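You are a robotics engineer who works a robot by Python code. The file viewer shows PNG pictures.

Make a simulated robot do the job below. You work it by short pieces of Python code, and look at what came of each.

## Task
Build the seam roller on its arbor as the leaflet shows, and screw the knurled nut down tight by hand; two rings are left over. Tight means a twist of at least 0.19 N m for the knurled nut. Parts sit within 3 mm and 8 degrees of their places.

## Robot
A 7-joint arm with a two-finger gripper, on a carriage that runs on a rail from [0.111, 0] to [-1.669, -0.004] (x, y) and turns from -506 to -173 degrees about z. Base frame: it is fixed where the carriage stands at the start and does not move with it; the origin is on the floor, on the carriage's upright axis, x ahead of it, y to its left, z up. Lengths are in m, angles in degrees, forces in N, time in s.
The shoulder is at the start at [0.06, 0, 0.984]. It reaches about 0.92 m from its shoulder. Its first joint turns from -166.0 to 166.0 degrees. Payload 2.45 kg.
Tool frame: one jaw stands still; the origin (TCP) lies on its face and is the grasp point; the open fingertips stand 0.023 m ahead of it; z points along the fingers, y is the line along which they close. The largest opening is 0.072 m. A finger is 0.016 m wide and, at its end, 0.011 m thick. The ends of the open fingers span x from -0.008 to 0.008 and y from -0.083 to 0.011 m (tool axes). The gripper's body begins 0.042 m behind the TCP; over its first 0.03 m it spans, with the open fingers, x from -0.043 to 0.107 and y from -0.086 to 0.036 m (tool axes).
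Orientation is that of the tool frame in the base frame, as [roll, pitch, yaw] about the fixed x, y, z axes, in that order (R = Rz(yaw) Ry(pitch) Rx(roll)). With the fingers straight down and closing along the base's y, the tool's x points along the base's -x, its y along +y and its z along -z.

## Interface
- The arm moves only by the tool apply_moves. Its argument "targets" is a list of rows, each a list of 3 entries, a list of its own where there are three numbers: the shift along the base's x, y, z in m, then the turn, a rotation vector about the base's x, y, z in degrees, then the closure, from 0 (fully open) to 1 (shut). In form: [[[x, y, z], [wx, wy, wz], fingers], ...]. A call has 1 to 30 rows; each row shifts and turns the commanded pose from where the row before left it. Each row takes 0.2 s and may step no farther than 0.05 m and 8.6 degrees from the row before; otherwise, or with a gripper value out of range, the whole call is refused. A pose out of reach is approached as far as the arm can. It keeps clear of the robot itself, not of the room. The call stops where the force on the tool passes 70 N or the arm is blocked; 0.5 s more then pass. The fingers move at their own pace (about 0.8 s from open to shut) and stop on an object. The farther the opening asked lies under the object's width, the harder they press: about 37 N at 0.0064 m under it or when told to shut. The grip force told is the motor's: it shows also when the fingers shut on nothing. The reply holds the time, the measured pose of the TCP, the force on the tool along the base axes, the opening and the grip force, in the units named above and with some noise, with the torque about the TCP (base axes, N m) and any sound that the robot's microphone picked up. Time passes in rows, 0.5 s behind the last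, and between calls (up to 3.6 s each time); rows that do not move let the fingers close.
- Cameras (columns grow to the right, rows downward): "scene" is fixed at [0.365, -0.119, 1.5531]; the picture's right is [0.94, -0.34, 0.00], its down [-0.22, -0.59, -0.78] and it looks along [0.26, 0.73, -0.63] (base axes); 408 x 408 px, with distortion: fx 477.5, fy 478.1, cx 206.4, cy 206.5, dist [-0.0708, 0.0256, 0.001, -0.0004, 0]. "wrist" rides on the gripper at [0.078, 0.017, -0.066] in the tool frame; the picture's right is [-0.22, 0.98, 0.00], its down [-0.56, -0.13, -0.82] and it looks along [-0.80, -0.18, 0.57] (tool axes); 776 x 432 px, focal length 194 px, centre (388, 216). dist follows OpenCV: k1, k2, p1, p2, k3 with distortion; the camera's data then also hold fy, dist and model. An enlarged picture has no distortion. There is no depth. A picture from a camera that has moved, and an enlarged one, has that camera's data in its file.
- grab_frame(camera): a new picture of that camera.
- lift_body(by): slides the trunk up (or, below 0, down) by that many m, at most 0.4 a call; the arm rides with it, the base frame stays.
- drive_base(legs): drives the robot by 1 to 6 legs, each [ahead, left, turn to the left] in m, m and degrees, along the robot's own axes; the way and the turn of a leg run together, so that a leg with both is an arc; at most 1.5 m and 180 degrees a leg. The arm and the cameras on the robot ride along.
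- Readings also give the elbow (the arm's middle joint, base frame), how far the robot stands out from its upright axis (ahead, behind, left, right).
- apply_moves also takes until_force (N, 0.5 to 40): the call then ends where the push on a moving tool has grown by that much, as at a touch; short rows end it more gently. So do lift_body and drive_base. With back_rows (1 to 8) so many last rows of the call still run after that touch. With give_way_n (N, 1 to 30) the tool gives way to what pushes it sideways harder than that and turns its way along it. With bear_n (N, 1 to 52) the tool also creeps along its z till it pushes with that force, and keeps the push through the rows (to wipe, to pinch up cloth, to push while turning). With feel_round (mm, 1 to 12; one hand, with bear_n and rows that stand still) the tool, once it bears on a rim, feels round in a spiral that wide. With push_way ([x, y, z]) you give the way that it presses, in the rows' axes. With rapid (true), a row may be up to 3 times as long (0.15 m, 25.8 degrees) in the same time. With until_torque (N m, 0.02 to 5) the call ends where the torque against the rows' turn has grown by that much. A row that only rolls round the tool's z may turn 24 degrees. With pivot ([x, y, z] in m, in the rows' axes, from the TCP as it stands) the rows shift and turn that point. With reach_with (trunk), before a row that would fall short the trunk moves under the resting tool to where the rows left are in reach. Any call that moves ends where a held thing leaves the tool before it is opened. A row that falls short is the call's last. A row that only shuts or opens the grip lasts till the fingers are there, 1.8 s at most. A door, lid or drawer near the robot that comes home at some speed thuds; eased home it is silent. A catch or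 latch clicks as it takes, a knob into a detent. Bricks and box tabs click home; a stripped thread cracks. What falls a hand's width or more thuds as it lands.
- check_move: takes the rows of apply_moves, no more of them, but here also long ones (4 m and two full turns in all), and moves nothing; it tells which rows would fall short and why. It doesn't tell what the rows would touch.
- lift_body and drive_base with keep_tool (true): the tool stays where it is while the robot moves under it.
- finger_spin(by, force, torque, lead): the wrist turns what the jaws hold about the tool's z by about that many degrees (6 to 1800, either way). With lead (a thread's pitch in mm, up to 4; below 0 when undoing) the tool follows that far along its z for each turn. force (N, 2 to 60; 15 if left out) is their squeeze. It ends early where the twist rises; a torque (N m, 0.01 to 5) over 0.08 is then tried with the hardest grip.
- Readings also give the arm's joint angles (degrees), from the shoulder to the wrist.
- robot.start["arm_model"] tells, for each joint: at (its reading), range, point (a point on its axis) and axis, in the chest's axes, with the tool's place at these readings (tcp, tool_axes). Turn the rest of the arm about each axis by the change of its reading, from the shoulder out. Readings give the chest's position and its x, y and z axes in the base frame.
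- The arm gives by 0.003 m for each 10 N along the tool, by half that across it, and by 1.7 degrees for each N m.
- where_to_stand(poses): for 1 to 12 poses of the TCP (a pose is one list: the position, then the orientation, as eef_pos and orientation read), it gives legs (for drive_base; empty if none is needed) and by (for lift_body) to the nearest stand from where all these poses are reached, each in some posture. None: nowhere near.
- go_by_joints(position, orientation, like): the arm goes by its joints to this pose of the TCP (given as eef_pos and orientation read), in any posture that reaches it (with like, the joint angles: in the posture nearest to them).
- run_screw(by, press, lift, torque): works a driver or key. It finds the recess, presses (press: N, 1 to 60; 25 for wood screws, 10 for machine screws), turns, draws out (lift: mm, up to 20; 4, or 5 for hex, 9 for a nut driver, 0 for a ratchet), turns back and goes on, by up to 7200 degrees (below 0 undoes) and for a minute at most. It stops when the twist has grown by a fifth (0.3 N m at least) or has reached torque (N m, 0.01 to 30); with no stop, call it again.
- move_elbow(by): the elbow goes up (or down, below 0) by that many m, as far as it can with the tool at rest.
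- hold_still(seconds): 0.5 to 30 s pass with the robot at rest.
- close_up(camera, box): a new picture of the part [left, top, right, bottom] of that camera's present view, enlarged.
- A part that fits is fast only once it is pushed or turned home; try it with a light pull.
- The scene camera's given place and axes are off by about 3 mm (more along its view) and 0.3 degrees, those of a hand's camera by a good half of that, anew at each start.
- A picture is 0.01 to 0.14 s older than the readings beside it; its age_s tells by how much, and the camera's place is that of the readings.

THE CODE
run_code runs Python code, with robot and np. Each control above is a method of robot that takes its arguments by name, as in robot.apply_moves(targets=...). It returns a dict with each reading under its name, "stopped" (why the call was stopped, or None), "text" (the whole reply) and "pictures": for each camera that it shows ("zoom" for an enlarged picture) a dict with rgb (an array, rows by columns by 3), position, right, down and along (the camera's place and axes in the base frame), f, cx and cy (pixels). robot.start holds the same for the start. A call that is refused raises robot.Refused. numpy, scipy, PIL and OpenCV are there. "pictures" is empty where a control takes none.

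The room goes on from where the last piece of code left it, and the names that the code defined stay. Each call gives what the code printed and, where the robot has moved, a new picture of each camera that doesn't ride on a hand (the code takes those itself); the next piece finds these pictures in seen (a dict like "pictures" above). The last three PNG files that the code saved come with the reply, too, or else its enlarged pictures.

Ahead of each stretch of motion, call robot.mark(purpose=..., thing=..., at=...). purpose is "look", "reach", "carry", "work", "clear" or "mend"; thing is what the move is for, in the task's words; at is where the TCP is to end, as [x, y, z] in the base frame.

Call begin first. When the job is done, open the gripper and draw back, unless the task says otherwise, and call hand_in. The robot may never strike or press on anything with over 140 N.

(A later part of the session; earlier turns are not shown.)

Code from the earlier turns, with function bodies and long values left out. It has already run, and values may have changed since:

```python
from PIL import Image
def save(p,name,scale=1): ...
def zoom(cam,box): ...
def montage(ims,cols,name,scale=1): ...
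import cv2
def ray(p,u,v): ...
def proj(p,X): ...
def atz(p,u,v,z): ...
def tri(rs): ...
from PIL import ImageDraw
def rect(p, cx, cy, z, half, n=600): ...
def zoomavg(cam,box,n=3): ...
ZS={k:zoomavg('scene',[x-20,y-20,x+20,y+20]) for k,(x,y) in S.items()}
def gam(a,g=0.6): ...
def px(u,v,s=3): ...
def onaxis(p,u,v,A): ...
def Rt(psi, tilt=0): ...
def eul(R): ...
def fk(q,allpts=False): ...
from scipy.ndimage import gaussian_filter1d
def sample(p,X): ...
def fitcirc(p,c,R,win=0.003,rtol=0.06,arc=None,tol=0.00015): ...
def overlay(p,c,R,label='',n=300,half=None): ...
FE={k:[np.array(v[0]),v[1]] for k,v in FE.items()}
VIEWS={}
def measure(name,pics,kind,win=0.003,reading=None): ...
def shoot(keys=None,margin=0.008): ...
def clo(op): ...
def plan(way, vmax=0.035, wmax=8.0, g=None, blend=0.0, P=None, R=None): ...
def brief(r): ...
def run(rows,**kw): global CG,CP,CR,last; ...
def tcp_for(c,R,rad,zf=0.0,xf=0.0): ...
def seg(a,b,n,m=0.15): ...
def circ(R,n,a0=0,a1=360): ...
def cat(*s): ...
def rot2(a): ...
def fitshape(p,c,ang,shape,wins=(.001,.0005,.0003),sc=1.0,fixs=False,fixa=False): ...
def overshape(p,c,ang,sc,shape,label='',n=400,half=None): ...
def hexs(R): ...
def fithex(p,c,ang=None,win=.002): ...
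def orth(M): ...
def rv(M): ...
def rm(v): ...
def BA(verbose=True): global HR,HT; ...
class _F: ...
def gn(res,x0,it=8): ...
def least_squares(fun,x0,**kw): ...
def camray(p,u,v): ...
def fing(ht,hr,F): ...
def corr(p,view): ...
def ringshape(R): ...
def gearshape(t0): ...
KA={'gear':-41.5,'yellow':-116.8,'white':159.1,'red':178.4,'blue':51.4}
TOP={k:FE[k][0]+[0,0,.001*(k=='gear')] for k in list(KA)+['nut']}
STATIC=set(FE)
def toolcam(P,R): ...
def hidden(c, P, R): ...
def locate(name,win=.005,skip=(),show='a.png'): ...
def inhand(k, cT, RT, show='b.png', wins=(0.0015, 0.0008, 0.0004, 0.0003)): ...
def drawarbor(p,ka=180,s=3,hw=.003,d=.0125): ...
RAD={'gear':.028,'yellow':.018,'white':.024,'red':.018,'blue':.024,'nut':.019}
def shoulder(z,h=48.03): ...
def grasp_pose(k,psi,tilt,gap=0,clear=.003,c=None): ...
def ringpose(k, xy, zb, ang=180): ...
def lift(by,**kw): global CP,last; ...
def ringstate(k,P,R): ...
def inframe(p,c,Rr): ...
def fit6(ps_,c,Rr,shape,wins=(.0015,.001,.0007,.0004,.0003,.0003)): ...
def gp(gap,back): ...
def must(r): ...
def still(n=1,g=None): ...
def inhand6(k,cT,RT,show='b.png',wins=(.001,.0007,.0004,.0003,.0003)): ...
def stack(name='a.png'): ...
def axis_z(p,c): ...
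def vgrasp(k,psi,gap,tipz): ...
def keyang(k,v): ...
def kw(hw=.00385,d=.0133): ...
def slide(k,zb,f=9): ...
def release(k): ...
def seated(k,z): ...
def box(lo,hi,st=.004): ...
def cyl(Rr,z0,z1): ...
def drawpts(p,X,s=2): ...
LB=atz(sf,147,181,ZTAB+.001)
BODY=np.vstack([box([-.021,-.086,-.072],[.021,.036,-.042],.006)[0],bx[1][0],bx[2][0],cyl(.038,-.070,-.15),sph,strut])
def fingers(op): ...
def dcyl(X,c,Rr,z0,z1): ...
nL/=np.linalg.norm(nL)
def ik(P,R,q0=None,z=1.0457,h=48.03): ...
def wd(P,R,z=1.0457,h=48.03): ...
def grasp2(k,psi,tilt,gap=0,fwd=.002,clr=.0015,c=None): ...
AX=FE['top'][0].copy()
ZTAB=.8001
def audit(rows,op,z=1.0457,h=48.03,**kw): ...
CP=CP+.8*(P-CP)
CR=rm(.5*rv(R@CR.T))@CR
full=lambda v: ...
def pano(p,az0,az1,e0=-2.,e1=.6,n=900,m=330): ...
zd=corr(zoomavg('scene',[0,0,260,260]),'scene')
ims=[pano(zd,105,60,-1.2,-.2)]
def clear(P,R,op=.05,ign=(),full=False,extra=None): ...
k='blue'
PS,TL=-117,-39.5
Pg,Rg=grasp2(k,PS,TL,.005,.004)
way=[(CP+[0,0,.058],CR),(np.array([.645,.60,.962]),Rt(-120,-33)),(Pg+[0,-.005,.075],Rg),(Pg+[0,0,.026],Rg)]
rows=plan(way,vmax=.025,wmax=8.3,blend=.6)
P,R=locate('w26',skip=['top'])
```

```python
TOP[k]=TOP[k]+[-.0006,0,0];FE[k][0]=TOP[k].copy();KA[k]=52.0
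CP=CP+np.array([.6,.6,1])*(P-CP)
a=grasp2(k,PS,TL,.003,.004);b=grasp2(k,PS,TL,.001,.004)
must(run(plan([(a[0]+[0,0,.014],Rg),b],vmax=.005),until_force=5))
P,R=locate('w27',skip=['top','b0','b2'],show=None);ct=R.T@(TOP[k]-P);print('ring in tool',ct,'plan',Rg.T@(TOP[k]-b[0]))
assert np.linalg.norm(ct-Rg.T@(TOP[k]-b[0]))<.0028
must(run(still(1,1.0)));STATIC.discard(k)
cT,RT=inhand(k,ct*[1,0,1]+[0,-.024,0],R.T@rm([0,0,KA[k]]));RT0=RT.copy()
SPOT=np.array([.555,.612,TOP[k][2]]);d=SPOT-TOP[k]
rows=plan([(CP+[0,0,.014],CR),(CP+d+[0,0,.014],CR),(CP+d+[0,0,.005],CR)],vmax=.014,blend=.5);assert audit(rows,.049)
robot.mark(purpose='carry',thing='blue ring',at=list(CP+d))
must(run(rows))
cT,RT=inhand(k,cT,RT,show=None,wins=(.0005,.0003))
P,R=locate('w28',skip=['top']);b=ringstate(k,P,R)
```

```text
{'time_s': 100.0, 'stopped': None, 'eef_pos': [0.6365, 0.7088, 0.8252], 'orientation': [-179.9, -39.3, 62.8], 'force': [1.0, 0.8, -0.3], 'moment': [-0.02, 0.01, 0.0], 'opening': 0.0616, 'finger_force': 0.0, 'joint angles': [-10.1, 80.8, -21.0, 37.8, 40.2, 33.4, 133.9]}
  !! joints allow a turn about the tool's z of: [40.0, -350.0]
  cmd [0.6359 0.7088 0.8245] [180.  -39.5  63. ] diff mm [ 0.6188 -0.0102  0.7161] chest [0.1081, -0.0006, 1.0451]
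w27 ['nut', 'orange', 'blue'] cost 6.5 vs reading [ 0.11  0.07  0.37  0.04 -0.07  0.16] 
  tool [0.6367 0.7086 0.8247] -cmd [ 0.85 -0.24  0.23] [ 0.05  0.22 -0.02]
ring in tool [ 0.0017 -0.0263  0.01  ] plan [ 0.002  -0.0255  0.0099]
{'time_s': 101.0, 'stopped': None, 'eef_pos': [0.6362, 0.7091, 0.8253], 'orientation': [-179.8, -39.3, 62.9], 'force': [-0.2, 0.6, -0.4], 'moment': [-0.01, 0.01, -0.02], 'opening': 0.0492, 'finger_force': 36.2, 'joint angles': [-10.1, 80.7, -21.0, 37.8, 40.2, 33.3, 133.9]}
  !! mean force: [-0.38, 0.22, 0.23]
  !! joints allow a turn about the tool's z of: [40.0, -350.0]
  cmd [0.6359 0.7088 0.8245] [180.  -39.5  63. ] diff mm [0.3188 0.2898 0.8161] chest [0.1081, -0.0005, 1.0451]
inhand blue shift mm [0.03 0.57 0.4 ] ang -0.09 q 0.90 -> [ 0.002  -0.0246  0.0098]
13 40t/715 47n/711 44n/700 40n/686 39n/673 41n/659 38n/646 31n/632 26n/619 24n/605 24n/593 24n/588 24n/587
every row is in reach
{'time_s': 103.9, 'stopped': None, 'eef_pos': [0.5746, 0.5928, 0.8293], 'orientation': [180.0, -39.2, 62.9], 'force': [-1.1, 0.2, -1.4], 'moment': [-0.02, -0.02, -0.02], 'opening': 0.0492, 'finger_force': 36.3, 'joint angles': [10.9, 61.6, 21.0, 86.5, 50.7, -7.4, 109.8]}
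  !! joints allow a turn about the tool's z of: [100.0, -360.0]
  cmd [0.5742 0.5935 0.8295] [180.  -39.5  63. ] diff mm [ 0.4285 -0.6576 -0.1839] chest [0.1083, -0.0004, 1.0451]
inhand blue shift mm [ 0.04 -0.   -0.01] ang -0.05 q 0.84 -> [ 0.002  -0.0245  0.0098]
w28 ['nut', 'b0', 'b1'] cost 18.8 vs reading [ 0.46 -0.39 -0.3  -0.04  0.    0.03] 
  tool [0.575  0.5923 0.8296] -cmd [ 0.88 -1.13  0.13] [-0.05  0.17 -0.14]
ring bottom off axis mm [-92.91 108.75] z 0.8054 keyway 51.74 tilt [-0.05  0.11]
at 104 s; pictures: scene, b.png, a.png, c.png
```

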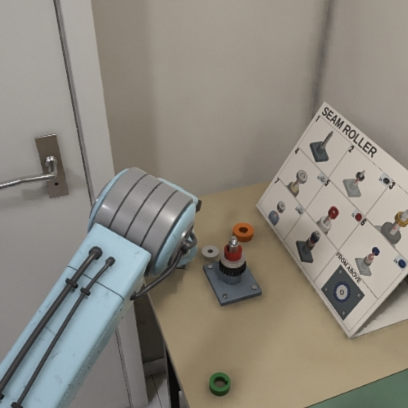

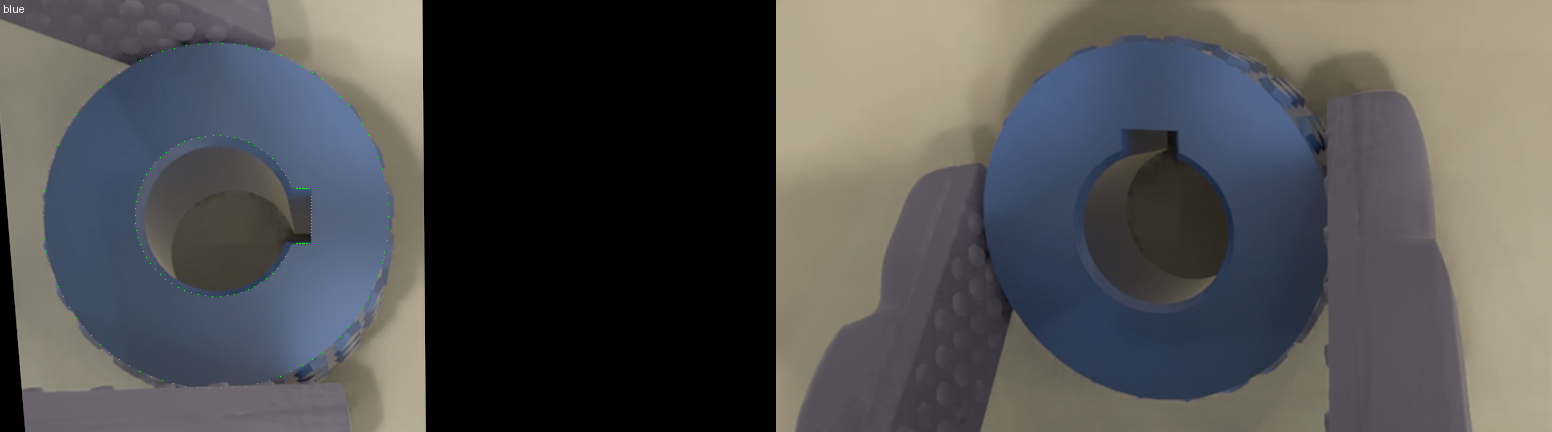

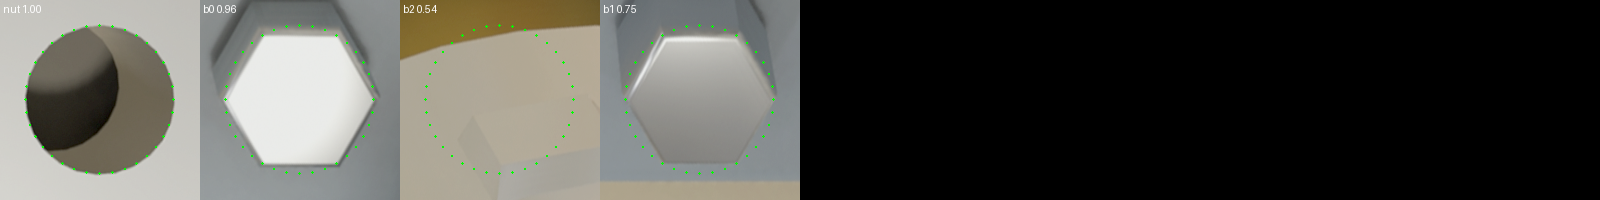

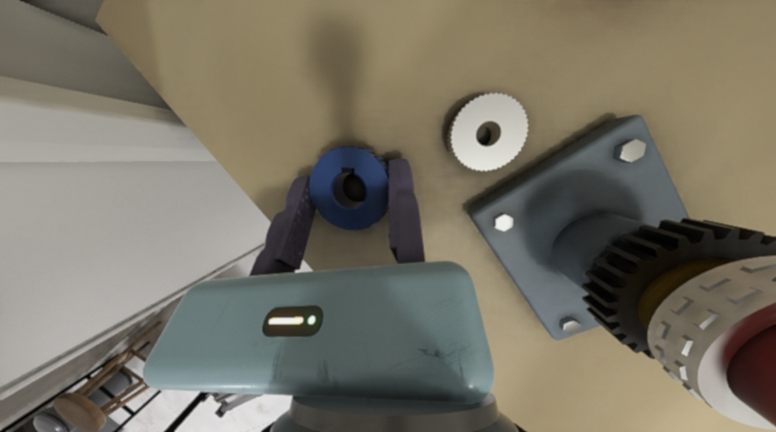

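```python
CP=CP+np.array([.8,.8,1])*(P-CP)
r=run(plan([(CP-[0,0,.0052],CR)],vmax=.0025),until_force=4)
if r['stopped']: CP=np.array(r['eef_pos'])
TOP[k]=np.array([b[0],b[1],ZTAB+.018]);KA[k]=51.8
g=clo(.060)
way=[]
for t in(-30,-20,-10):
    a=grasp2(k,PS,t,.005,.002,.0035);way.append(a)
way.append(vgrasp(k,PS,.004,ZTAB+.004))
P1_=CP+CR[:,1]*.004+[0,0,.001]
rows=still(1,g)+[[list(P1_-CP),[0,0,0],g]]+plan(way,vmax=.01,wmax=5.5,g=g,P=P1_)
assert audit(rows,.06)
robot.mark(purpose='reach',thing='blue ring',at=list(vgrasp(k,PS,.001,ZTAB+.002)[0]))
must(run(rows))
FE[k][0]=TOP[k].copy()
P,R=locate('w29',skip=['top','b2'])
ct,rt=inhand(k,R.T@(TOP[k]-P),R.T@rm([0,0,KA[k]]));TOP[k]=P+R@ct;KA[k]=eul(R@rt)[2];print(TOP[k],KA[k])
```

```text
{'time_s': 104.9, 'stopped': None, 'eef_pos': [0.5738, 0.5928, 0.8257], 'orientation': [-179.8, -39.4, 62.8], 'force': [-0.1, -1.0, -2.3], 'moment': [-0.02, -0.04, -0.02], 'opening': 0.0492, 'finger_force': 36.5, 'joint angles': [11.3, 62.4, 21.7, 86.3, 50.4, -7.9, 109.9]}
  !! joints allow a turn about the tool's z of: [100.0, -360.0]
  cmd [0.5749 0.5926 0.8244] [180.  -39.5  63. ] diff mm [-1.0721  0.2467  1.289 ] chest [0.1082, -0.0005, 1.0451]
12 23n/588 19n/589 19n/592 19n/600 18n/612 18n/626 18n/641 18n/657 18n/672 19n/688 19n/700 20n/705
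every row is in reach
{'time_s': 108.0, 'stopped': None, 'eef_pos': [0.5812, 0.598, 0.8265], 'orientation': [180.0, 0.2, 62.8], 'force': [-0.3, 0.0, -0.3], 'moment': [-0.01, 0.04, 0.0], 'opening': 0.0601, 'finger_force': 0.1, 'joint angles': [-15.0, 76.3, -34.3, 44.9, 14.3, 78.7, 132.2]}
  !! joints allow a turn about the tool's z of: [50.0, -330.0]
  cmd [0.5822 0.5975 0.8271] [180.   0.  63.] diff mm [-0.962   0.5011 -0.6   ] chest [0.1081, -0.0006, 1.0451]
w29 ['nut', 'b0', 'b1'] cost 11.4 vs reading [-0.26 -0.64  1.14 -0.05 -0.01 -0.05] 
  tool [0.5812 0.5974 0.8271] -cmd [-0.95 -0.06 -0.  ] [-0.16 -0.01 -0.24]
inhand blue shift mm [ 0.07  0.61 -0.46] ang 0.21 q 0.88 -> [ 0.0006 -0.0283  0.0094]
[0.5563 0.6109 0.8176] 52.00655541288704
at 108 s; pictures: scene, a.png, c.png, b.png
```

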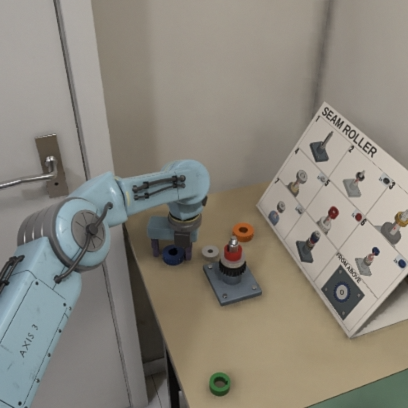

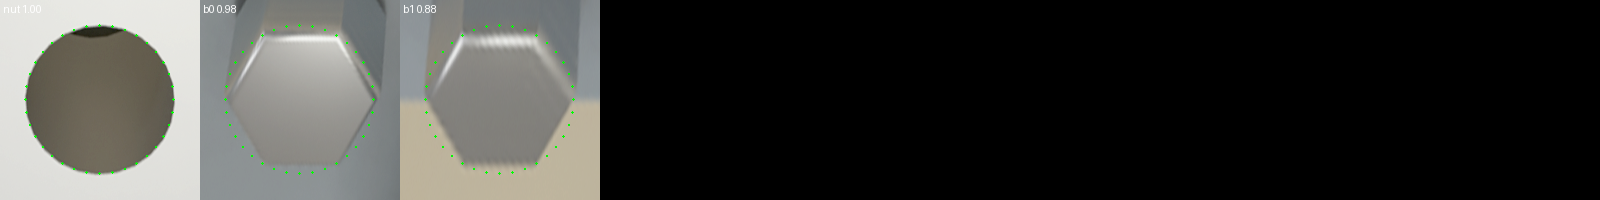

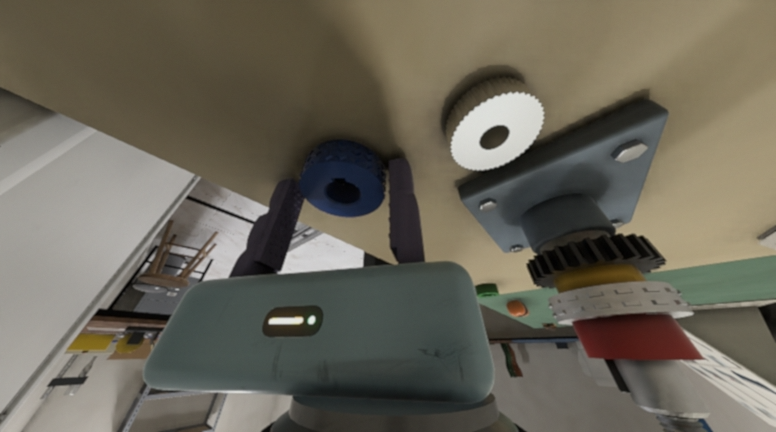

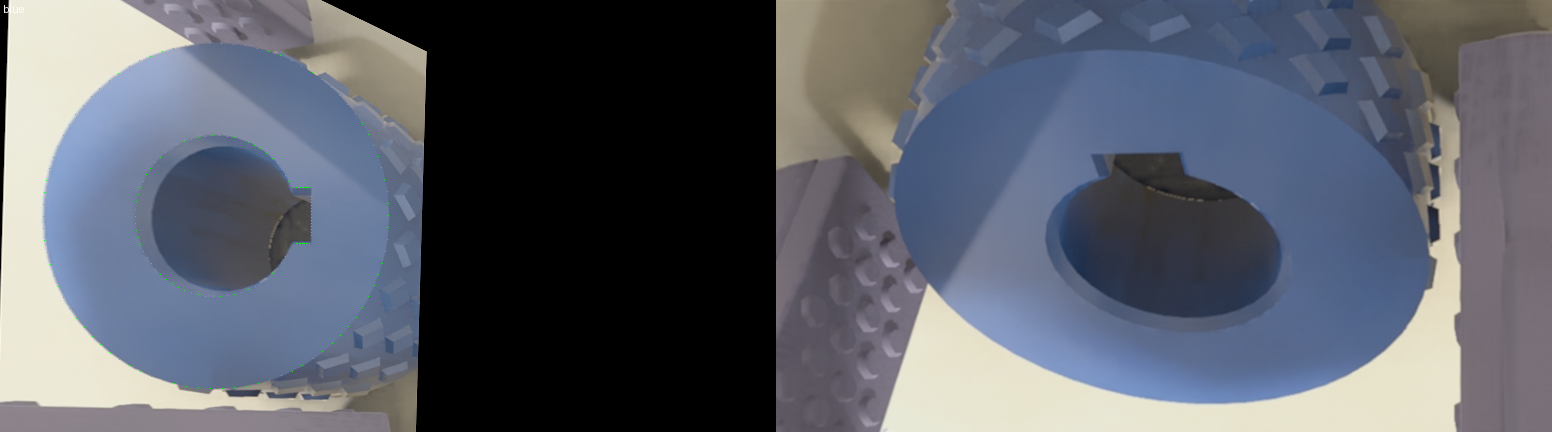

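```python
CP=CP+np.array([.7,.7,1])*(P-CP)
must(run(plan([vgrasp(k,PS,.001,ZTAB+.0025)],vmax=.003)+still(1,1.0)))
cT,RT=inhand(k,np.array([0,-.0245,.0078]),rt);RT0=RT.copy()
g0=(CP+CR@cT)[:2]
way=[ringpose(k,g0,.815,52),ringpose(k,g0+.08*(AX[:2]-g0),.90,68),ringpose(k,g0+.5*(AX[:2]-g0),.944,105),ringpose(k,AX,.944,172),ringpose(k,AX,.932)]
rows=plan(way,vmax=.018,blend=.6);assert audit(rows,.049)
robot.mark(purpose='carry',thing='blue ring',at=list(ringpose(k,AX,.8962)[0]))
must(run(rows+still(1)))
cT,RT=inhand(k,cT,RT,wins=(.0005,.0003));inhand6(k,cT,RT,show=None,wins=(.0004,.0003,.0003))
P,R=locate('w30',skip=['top','b2']);b=ringstate(k,P,R)
assert np.linalg.norm((b-AX)[:2])<.005
CP=CP+.6*(P-CP)
must(run(plan([ringpose(k,AX,.928),ringpose(k,AX,.9157)],vmax=.006),until_force=5))
P,R=locate('w31',skip=['top','b2']);b=ringstate(k,P,R)
```

```text
{'time_s': 109.7, 'stopped': None, 'eef_pos': [0.5794, 0.6003, 0.8259], 'orientation': [-179.9, 0.2, 62.7], 'force': [0.4, 0.1, -0.2], 'moment': [-0.01, 0.01, -0.02], 'opening': 0.049, 'finger_force': 36.7, 'joint angles': [-15.1, 76.6, -34.3, 44.6, 14.3, 78.9, 132.4]}
  !! joints allow a turn about the tool's z of: [50.0, -330.0]
  cmd [0.5791 0.5993 0.8256] [180.   0.  63.] diff mm [0.3436 1.0054 0.3   ] chest [0.1081, -0.0005, 1.0451]
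inhand blue shift mm [-0.65 -0.05 -0.13] ang 0.03 q 0.85 -> [-0.0006 -0.0246  0.0079]
22 23n/704 24n/704 32n/704 46n/705 62n/707 74a/709 74a/710 71a/711 68a/712 64a/714 60a/715 57a/715 52a/713 47a/712 38a/710 31a/708 26a/707 23a/705 24a/704 24a/702 21a/699 20a/698
every row is in reach
{'time_s': 114.6, 'stopped': None, 'eef_pos': [0.6457, 0.5269, 0.9592], 'orientation': [-180.0, 0.7, -169.3], 'force': [-1.1, -0.1, -2.4], 'moment': [0.05, 0.01, -0.03], 'opening': 0.049, 'finger_force': 36.3, 'joint angles': [0.1, 60.9, -10.1, 48.5, -15.2, 83.9, 5.2]}
  !! joints allow a turn about the tool's z of: [230.0, -190.0]
  cmd [0.6445 0.5257 0.958 ] [ 179.9167    0.1334 -169.2759] diff mm [1.2409 1.2014 1.2346] chest [0.1082, -0.0005, 1.0451]
inhand blue shift mm [ 0.05 -0.01  0.06] ang -4.42 q 0.82 -> [-0.0006 -0.0246  0.0079]
inhand6 [-0.0005 -0.0245  0.0078] shift [ 0.11  0.04 -0.11] rot(tool) [-0.22  0.05  0.28] normal [-0.18 -0.14] q 0.83
w30 ['nut', 'orange', 'b0', 'b1'] cost 1.7 vs reading [ 0.26  0.07  0.1   0.03 -0.02 -0.07] 
  tool [0.646  0.5266 0.9588] -cmd [1.51 0.86 0.86] [-0.1  -0.37 -0.15]
ring bottom off axis mm [1.56 0.82] z 0.9330 keyway 175.43 tilt [-0.37  0.1 ]
{'time_s': 116.0, 'stopped': None, 'eef_pos': [0.6425, 0.5254, 0.942], 'orientation': [179.9, 0.5, -165.0], 'force': [0.0, 0.1, -1.4], 'moment': [0.04, 0.06, -0.02], 'opening': 0.049, 'finger_force': 36.5, 'joint angles': [0.4, 61.1, -8.8, 51.2, -14.7, 80.1, 2.5]}
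  !! joints allow a turn about the tool's z of: [230.0, -190.0]
  cmd [0.6427 0.5252 0.9416] [ 179.9167    0.1334 -164.8587] diff mm [-0.1773  0.1812  0.3929] chest [0.1083, -0.0005, 1.0451]
w31 ['nut', 'orange', 'b0', 'b1'] cost 1.6 vs reading [-0.03  0.09 -0.66  0.    0.01 -0.06] 
  tool [0.6425 0.5252 0.9414] -cmd [-0.18 -0.04 -0.24] [ 0.04 -0.33 -0.24]
ring bottom off axis mm [-0.12 -0.05] z 0.9155 keyway 179.76 tilt [-0.33 -0.04]
at 116 s; pictures: scene, b.png, a.png, c.png
```

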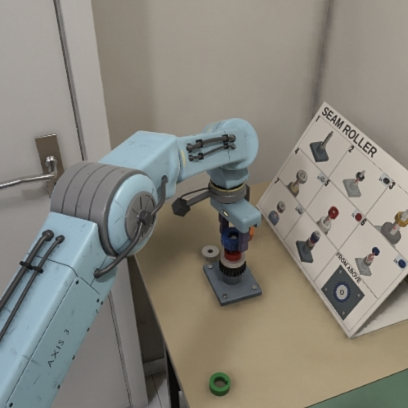

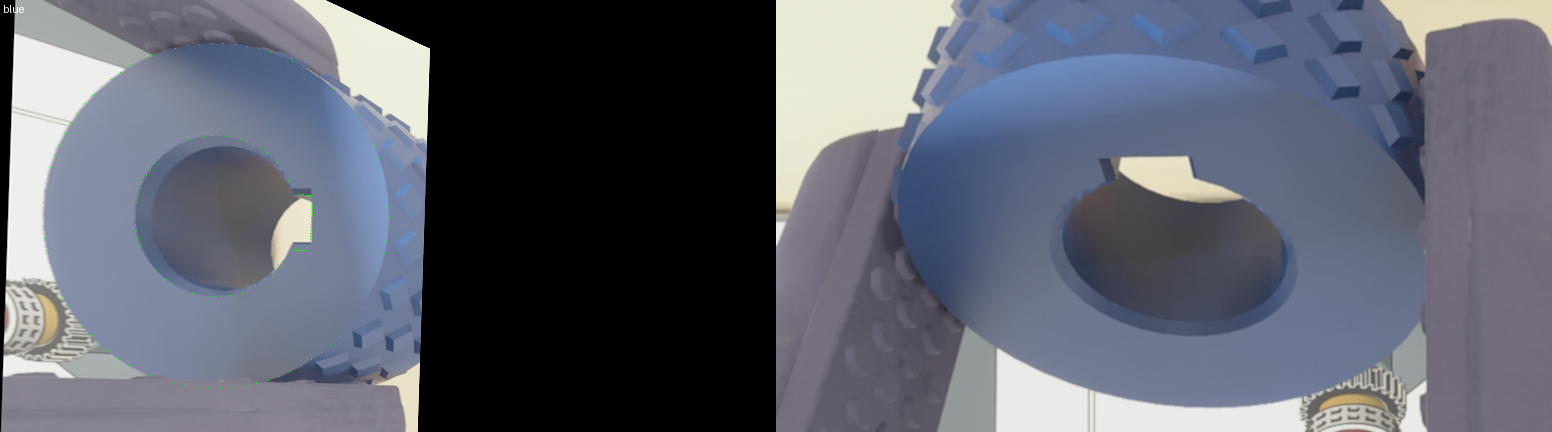

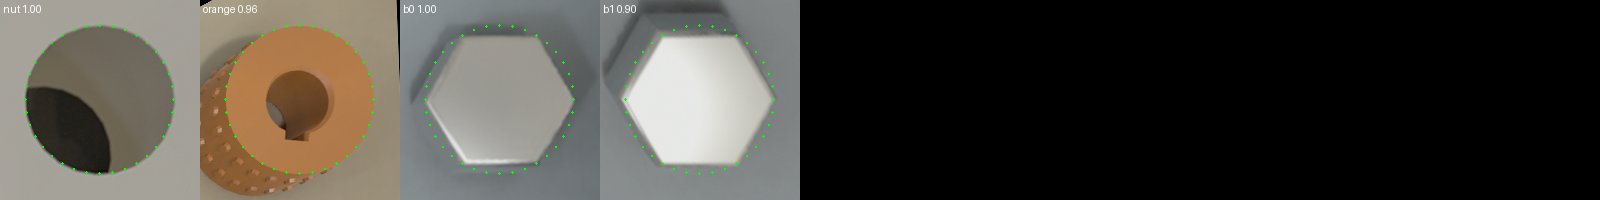

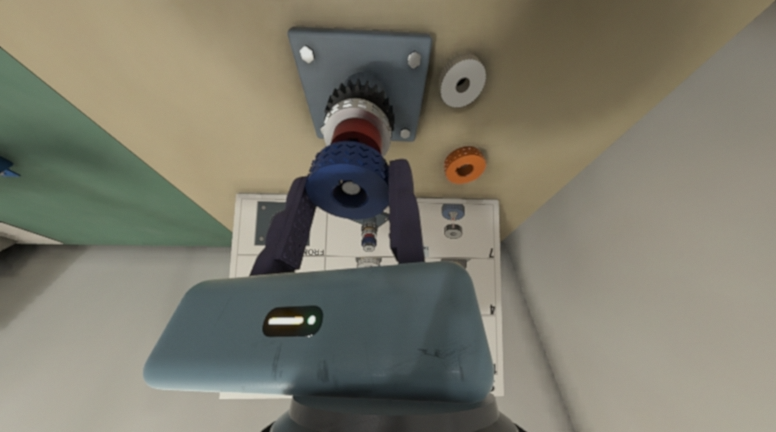

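```python
RT=RT0.copy();ringstate(k,P,R)
CP=CP+.8*(P-CP)
a,m=ringpose(k,AX,.9143),ringpose(k,AX,.8962)
r=run(plan([a],wmax=3)+plan([m],vmax=.0025,P=a[0],R=a[1]),until_force=9)
P,R=locate('w32',skip=['b2'],show=None);inhand(k,cT,RT,wins=(.0004,.0003));b=ringstate(k,P,R)
if b[2]<.899: release(k);RAD['blue']=.024;seated(k,.9142)
```

```text
ring bottom off axis mm [-0.12 -0.05] z 0.9155 keyway 184.18 tilt [-0.33 -0.04]
{'time_s': 119.0, 'stopped': None, 'eef_pos': [0.6445, 0.5263, 0.9218], 'orientation': [-179.9, 0.3, -169.1], 'force': [0.6, -1.2, -3.3], 'moment': [0.01, 0.0, -0.01], 'opening': 0.049, 'finger_force': 36.7, 'joint angles': [0.2, 62.9, -9.5, 50.8, -13.4, 78.8, 6.7]}
  !! joints allow a turn about the tool's z of: [200.0, -190.0]
  cmd [0.6445 0.5257 0.9221] [ 179.9167    0.1334 -169.2759] diff mm [-0.0105  0.6119 -0.3071] chest [0.1082, -0.0005, 1.0451]
w32 ['nut', 'orange', 'top', 'b0', 'b1'] cost 1.4 vs reading [-0.02 -0.4  -0.05  0.    0.02 -0.06] 
  tool [0.6448 0.5259 0.922 ] -cmd [ 0.34  0.17 -0.12] [-0.14 -0.05  0.05]
inhand blue shift mm [-0.04  0.03 -0.03] ang -0.12 q 0.82 -> [-0.0006 -0.0246  0.0079]
ring bottom off axis mm [0.38 0.12] z 0.8961 keyway 180.05 tilt [-0.05  0.14]
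{'time_s': 120.0, 'stopped': None, 'eef_pos': [0.6424, 0.53, 0.9222], 'orientation': [-179.9, 0.2, -169.1], 'force': [0.5, -0.5, 0.3], 'moment': [0.02, 0.02, 0.04], 'opening': 0.0572, 'finger_force': 0.0, 'joint angles': [0.0, 63.4, -9.5, 49.8, -13.6, 79.6, 6.7]}
  !! joints allow a turn about the tool's z of: [200.0, -190.0]
  cmd [0.6439 0.5291 0.9221] [ 179.9167    0.1334 -169.2759] diff mm [-1.4592  0.873   0.0878] chest [0.1081, -0.0005, 1.0451]
blue top z (np.float64(0.9144260533791293), np.float64(0.02413163810770156), np.float64(0.9996454072598231)) 0.023948115263997267 0.5111111111111111 want 0.9142
at 120 s; pictures: scene, c.png, b.png, a.png
```

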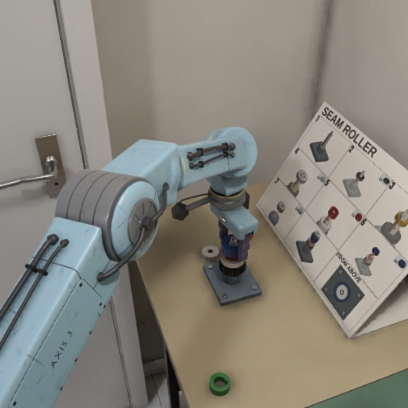

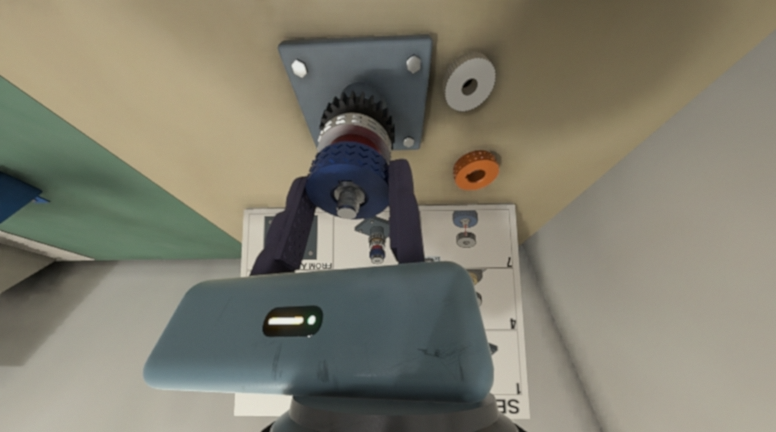

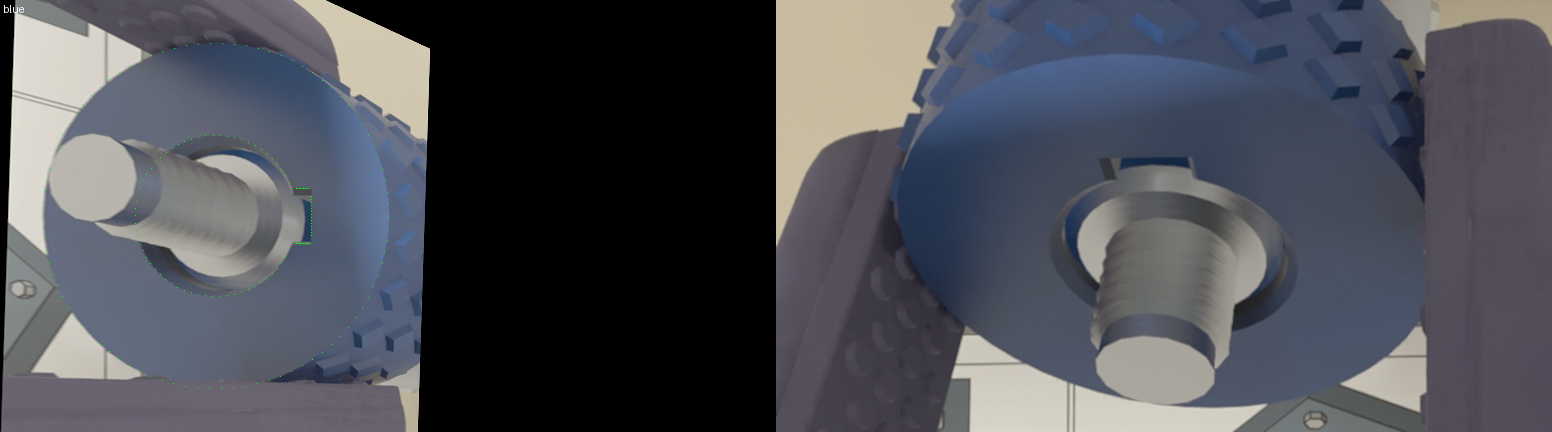

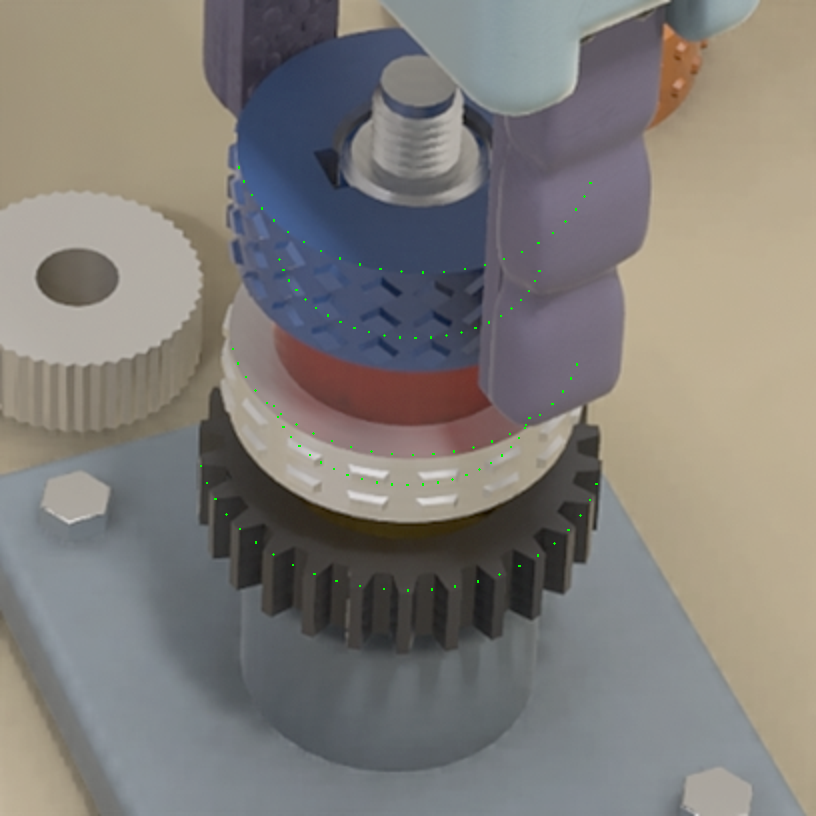

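```python
P,R=locate('w33',skip=['b2'],show=None)
p=corr(zoomavg('wrist',[310,175,385,225],4),'w33')
az=np.degrees(np.arctan2(*(p['position']-AX)[1::-1]));th=np.radians(np.linspace(az-75,az+75,600));zs_=np.linspace(.927,.9135,540)
T,Z=np.meshgrid(th,zs_);I,ok=sample(p,np.stack([AX[0]+.0059*np.cos(T),AX[1]+.0059*np.sin(T),Z],-1));I=I.mean(2);J=I-gaussian_filter1d(I,40,axis=0)
montage([np.repeat(np.clip(128+J*300,0,255).astype(np.uint8)[...,None],3,2),p['rgb']],2,'a.png')
k='nut';c,Rr,q=fitcirc(corr(ZS['nut'],'scene'),TOP['nut'],.0188,win=.001);print(Rr,q)
for psi in(74,78,82,86,90):
    a=vgrasp(k,psi,.003,ZTAB+.002);print(psi,wd(*a),clear(*a,.05,['nut'],True))
```

```text
w33 ['nut', 'orange', 'top', 'b0', 'b1'] cost 1.3 vs reading [ 0.29  0.   -0.55  0.04 -0.01 -0.01] 
  tool [0.6437 0.5297 0.9221] -cmd [-0.14  0.62 -0.01] [-0.21 -0.04  0.01]
0.018680783519471993 0.8444444444444444
74 0.7234437684886021 (np.float64(0.014147188053072406), 'plate')
78 0.7220689818666596 (np.float64(0.016788853079677417), 'plate')
82 0.7207457001780002 (np.float64(0.019510171519780788), 'plate')
86 0.71948067179991 (np.float64(0.01900480075116795), 'arbor')
90 0.7182803833643296 (np.float64(0.013305200997855447), 'arbor')
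at 120 s; pictures: c.png, a.png
```

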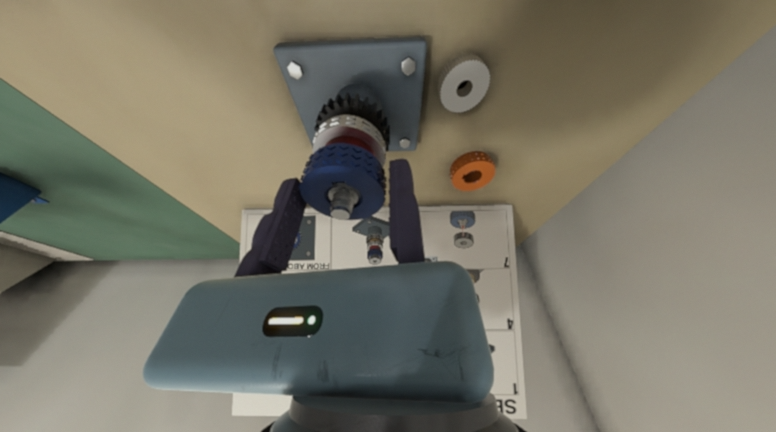

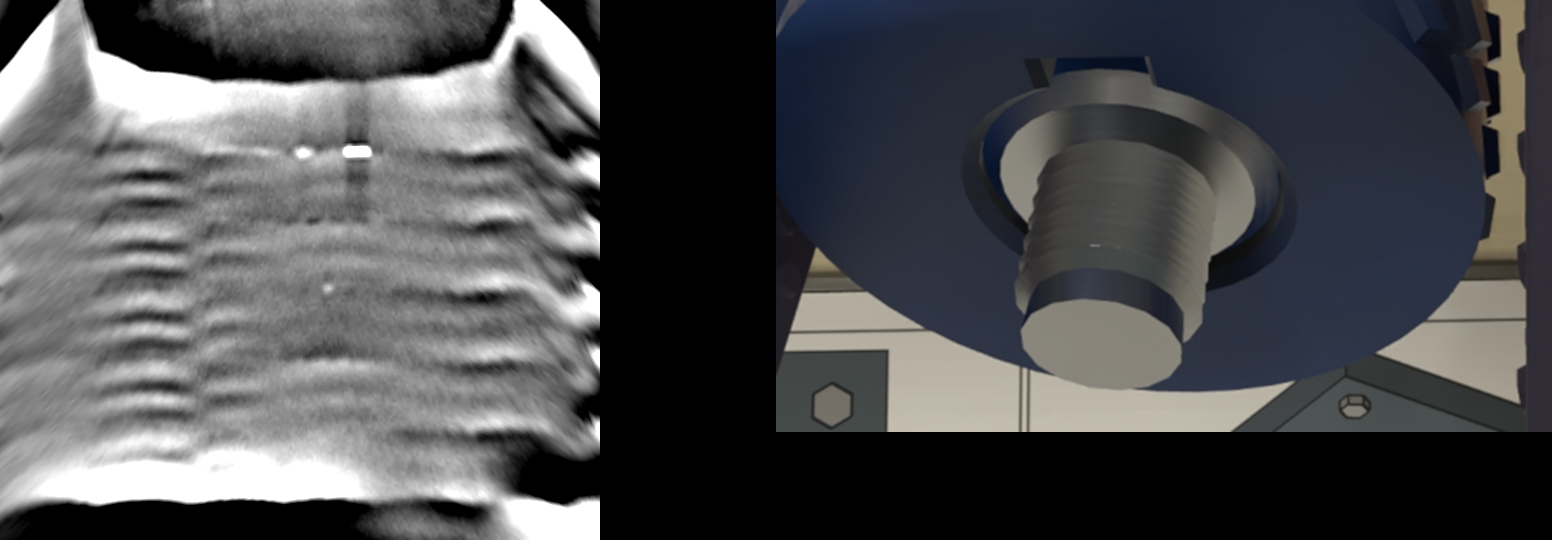

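```python
psi=83;RAD['nut']=.019
way=[(CP+[0,0,.042],CR),(tcp_for([.638,.555,.962],Rt(55),.025),Rt(55)),vgrasp(k,psi,.004,.90),vgrasp(k,psi,.004,.821)]
rows=plan(way,vmax=.022,blend=.5)
for i,r_ in enumerate(rows):
    if i>=5: r_[2]=clo(.049)
assert audit(rows,.049,full=True)
robot.mark(purpose='reach',thing='knurled nut',at=list(vgrasp(k,psi,.001,ZTAB+.002)[0]))
must(run(rows+still(1,clo(.049))))
P,R=locate('w34',skip=['top','b2']);print('nut in tool',R.T@(TOP[k]-P))
assert np.linalg.norm(P-CP)<.004
CP=CP+np.array([.6,.6,1])*(P-CP)
must(run(plan([vgrasp(k,psi,.003,.814),vgrasp(k,psi,.0008,ZTAB+.002)],vmax=.005),until_force=5))
P,R=locate('w35',skip=['top','b2'],show=None);ct=R.T@(TOP[k]-P);print('nut in tool',ct)
assert ct[2]<.013 and abs(ct[0])<.003
must(run(still(1,1.0)));STATIC.discard(k)
def nutfit(c,Rr,show='b.png',win=.003):
    w=dict(position=HT,right=HR[:,0],down=HR[:,1],along=HR[:,2],f=193.5,cx=388,cy=216)
    th=np.linspace(0,6.28,24);uv=proj(w,c+.025*np.stack([np.cos(th),np.sin(th),0*th],-1)@Rr.T);lo,hi=uv.min(0),uv.max(0)
    p=corr(zoomavg('wrist',[float(x) for x in(*lo,*hi)],3),(HT,HR));q=inframe(p,c,Rr)
    c1,r1,q1=fitcirc(q,np.zeros(3),FE['nut'][1],win=win,rtol=.05);o=q['position'];c3=o+(c1-o)*FE['nut'][1]/r1
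    print('nut: in-plane',(c1*1e3).round(2),'r %.3f q %.2f'%(r1*1e3,q1),'by scale',c+Rr@c3)
    if show: montage([overlay(q,c1,r1,n=432,half=.024),gam(p['rgb'],.9)],2,show)
    return c+Rr@c1,c+Rr@c3,p
RT=R.T@np.eye(3);cT,c3,_=nutfit(ct*[1,0,1]+[0,-.018,0],RT)
```

```text
17 -4a/696 7a/698 17a/701 15a/702 13a/704 13a/706 13a/708 19a/710 21a/712 24a/715 35a/717 48a/720 53a/720 38a/719 27a/719 14n/719 8n/719
every row is in reach
{'time_s': 123.8, 'stopped': None, 'eef_pos': [0.6111, 0.5943, 0.8442], 'orientation': [-179.8, 0.2, -96.9], 'force': [-0.6, 0.6, -0.4], 'moment': [0.01, 0.01, 0.0], 'opening': 0.0492, 'finger_force': 0.0, 'joint angles': [-0.8, 75.4, 3.4, 36.4, -26.4, 80.4, -54.9]}
  !! joints allow a turn about the tool's z of: [250.0, -120.0]
  cmd [0.6122 0.5926 0.844 ] [-180.    0.  -97.] diff mm [-1.0838  1.6709  0.2   ] chest [0.1082, -0.0005, 1.0451]
w34 ['nut', 'b0'] cost 0.6 vs reading [-0.19 -0.02 -0.47  0.    0.    0.01] 
  tool [0.6117 0.5936 0.8437] -cmd [-0.47  0.93 -0.29] [ 0.05 -0.02 -0.07]
nut in tool [ 0.0009 -0.0236  0.0295]
{'time_s': 125.3, 'stopped': None, 'eef_pos': [0.6149, 0.5922, 0.8255], 'orientation': [-179.8, 0.2, -96.9], 'force': [-0.1, -0.2, 1.0], 'moment': [-0.01, 0.01, -0.01], 'opening': 0.0492, 'finger_force': 0.0, 'joint angles': [-0.6, 77.5, 3.4, 35.0, -26.2, 79.6, -54.9]}
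  !! joints allow a turn about the tool's z of: [240.0, -120.0]
  cmd [0.6154 0.5922 0.8251] [180.   0. -97.] diff mm [-0.46   -0.0392  0.4   ] chest [0.1081, -0.0005, 1.0451]
w35 ['nut', 'orange', 'b0'] cost 0.8 vs reading [-0.56 -0.18  0.05  0.02 -0.03  0.  ] 
  tool [0.6149 0.5923 0.8254] -cmd [-0.41  0.01  0.26] [ 0.17 -0.09 -0.13]
nut in tool [-0.     -0.0202  0.0112]
{'time_s': 126.1, 'stopped': None, 'eef_pos': [0.6151, 0.5924, 0.8257], 'orientation': [-179.7, 0.3, -96.9], 'force': [-0.4, 1.1, -0.3], 'moment': [0.01, -0.04, 0.04], 'opening': 0.0363, 'finger_force': 37.3, 'joint angles': [-0.6, 77.5, 3.4, 35.0, -26.2, 79.5, -54.9]}
  !! mean force: [0.0, 0.14, 0.49]
  !! joints allow a turn about the tool's z of: [240.0, -120.0]
  cmd [0.6154 0.5922 0.8251] [180.   0. -97.] diff mm [-0.26    0.1608  0.6   ] chest [0.1081, -0.0005, 1.0451]
nut: in-plane [ 0.12 -1.2   0.  ] r 6.271 q 1.00 by scale [ 0.0012 -0.0182  0.0111]
at 126 s; pictures: scene, a.png, c.png, b.png
```

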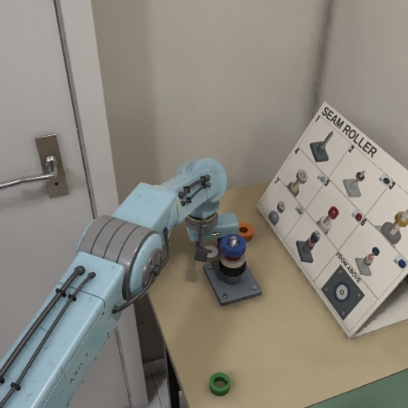

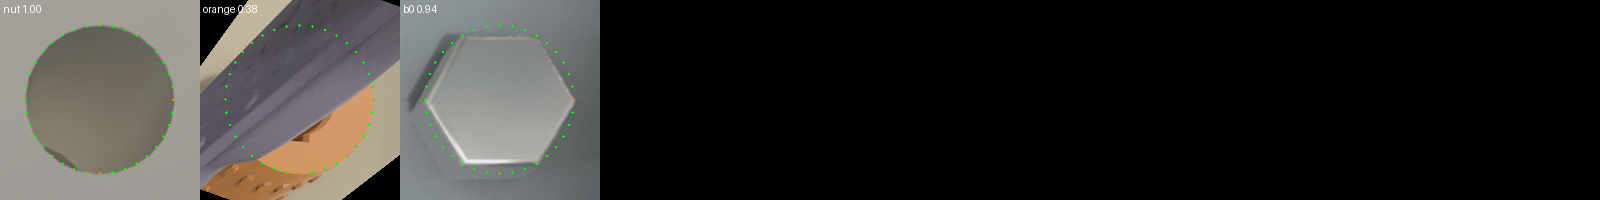

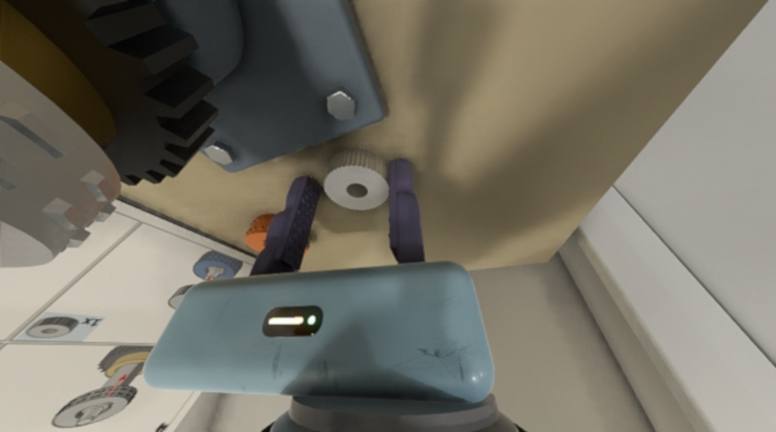

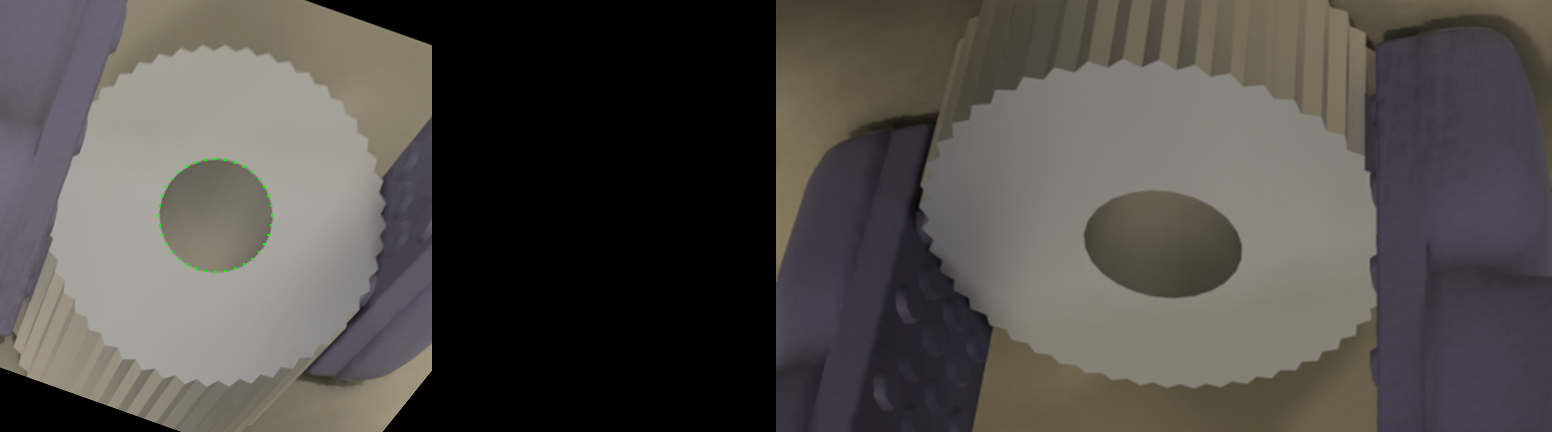

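```python
g0=(CP+CR@cT)[:2];NA=40
way=[ringpose(k,g0,.815,0),ringpose(k,g0,.905,0),ringpose(k,g0+.4*(AX[:2]-g0),.941,15),ringpose(k,AX,.941,36),ringpose(k,AX,.9305,NA)]
rows=plan(way,vmax=.018,blend=.6);assert audit(rows,.037,full=True)
robot.mark(purpose='carry',thing='knurled nut',at=list(ringpose(k,AX,.923,NA)[0]))
must(run(rows+still(1)))
cT,c3,_=nutfit(cT,RT)
P,R=locate('w36',skip=['top']);b=ringstate(k,P,R)
save(zoomavg('scene',[208,215,258,265]),'d.png',2)
```

```text
15 21a/721 21a/720 23a/720 30a/720 42a/721 52a/722 49a/721 43a/715 37a/709 34a/701 30a/692 22a/683 18a/674 15a/669 13a/668
every row is in reach
{'time_s': 129.5, 'stopped': None, 'eef_pos': [0.6324, 0.4922, 0.9546], 'orientation': [180.0, 0.4, -57.2], 'force': [0.1, 0.0, -0.8], 'moment': [0.0, 0.01, 0.01], 'opening': 0.0363, 'finger_force': 36.7, 'joint angles': [10.6, 55.1, 11.2, 61.8, -30.9, 75.1, -95.5]}
  !! joints allow a turn about the tool's z of: [350.0, -90.0]
  cmd [0.6337 0.4927 0.9557] [-179.9294    0.1779  -57.1276] diff mm [-1.3323 -0.4846 -1.0838] chest [0.1082, -0.0005, 1.0451]
nut: in-plane [-0.07 -0.04  0.  ] r 6.263 q 1.00 by scale [ 0.0011 -0.0182  0.0112]
w36 ['orange', 'b2', 'b1'] cost 4.7 vs reading [ 0.49  0.19  0.79  0.06 -0.04  0.04] 
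  tool [0.6332 0.4932 0.9556] -cmd [-0.55  0.5  -0.07] [ 0.17  0.06 -0.2 ]
ring bottom off axis mm [-0.57  0.44] z 0.9304 keyway 39.80 tilt [ 0.06 -0.17]
at 130 s; pictures: scene, a.png, c.png, d.png
```

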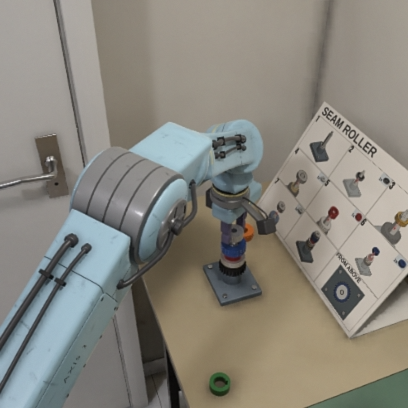

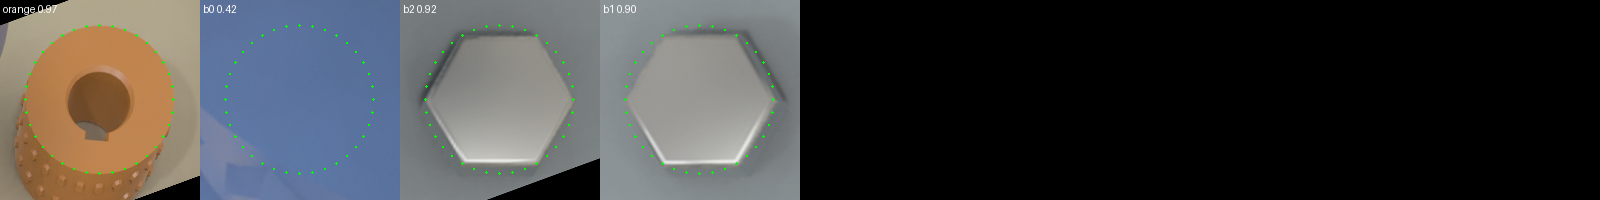

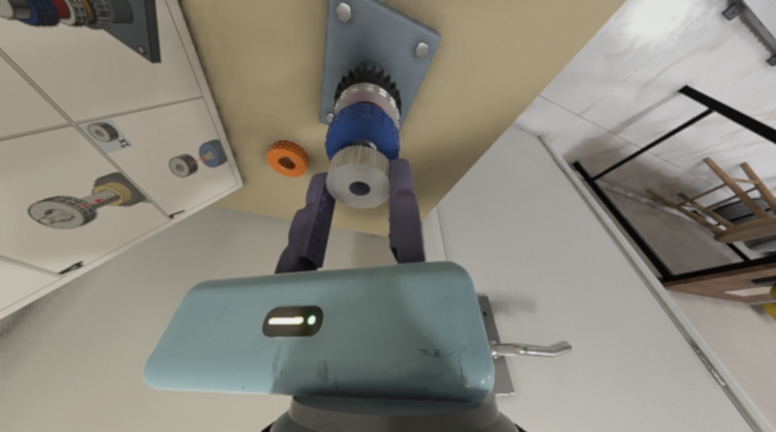

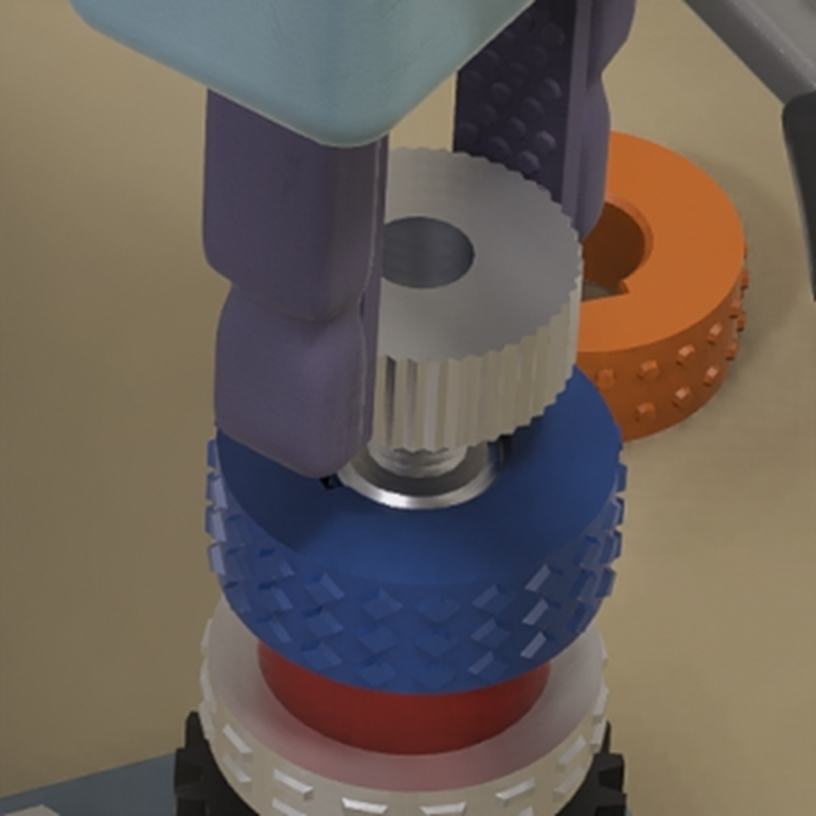

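```python
CP=CP+.8*(P-CP)
r=run(plan([ringpose(k,AX,.928,NA),ringpose(k,AX,.9205,NA)],vmax=.001),until_force=4)
cT1,c3,_=nutfit(cT,RT)
P,R=locate('w37',skip=['top','b0'],show=None);b=ringstate(k,P,R)
save(zoomavg('scene',[208,215,258,265]),'d.png',2)
```

```text
{'time_s': 132.1, 'stopped': None, 'eef_pos': [0.6334, 0.4922, 0.9469], 'orientation': [-179.9, 0.4, -57.3], 'force': [0.2, -0.5, 2.2], 'moment': [-0.02, -0.03, 0.0], 'opening': 0.036, 'finger_force': 37.1, 'joint angles': [10.6, 55.7, 11.2, 62.2, -30.6, 73.9, -95.0]}
  !! joints allow a turn about the tool's z of: [350.0, -90.0]
  cmd [0.6338 0.4928 0.9457] [-179.9294    0.1779  -57.1276] diff mm [-0.3615 -0.5582  1.2162] chest [0.108, -0.0007, 1.0451]
nut: in-plane [-0.29 -0.45  0.  ] r 6.243 q 0.98 by scale [ 0.0014 -0.0181  0.0115]
w37 ['orange', 'b2', 'b1'] cost 6.3 vs reading [ 0.92  0.05 -0.07  0.07 -0.06 -0.03] 
  tool [0.6339 0.4928 0.9474] -cmd [0.16 0.   1.7 ] [ 0.13  0.09 -0.24]
ring bottom off axis mm [ 0.16 -0.01] z 0.9222 keyway 39.76 tilt [ 0.09 -0.13]
at 132 s; pictures: scene, b.png, c.png, d.png
```

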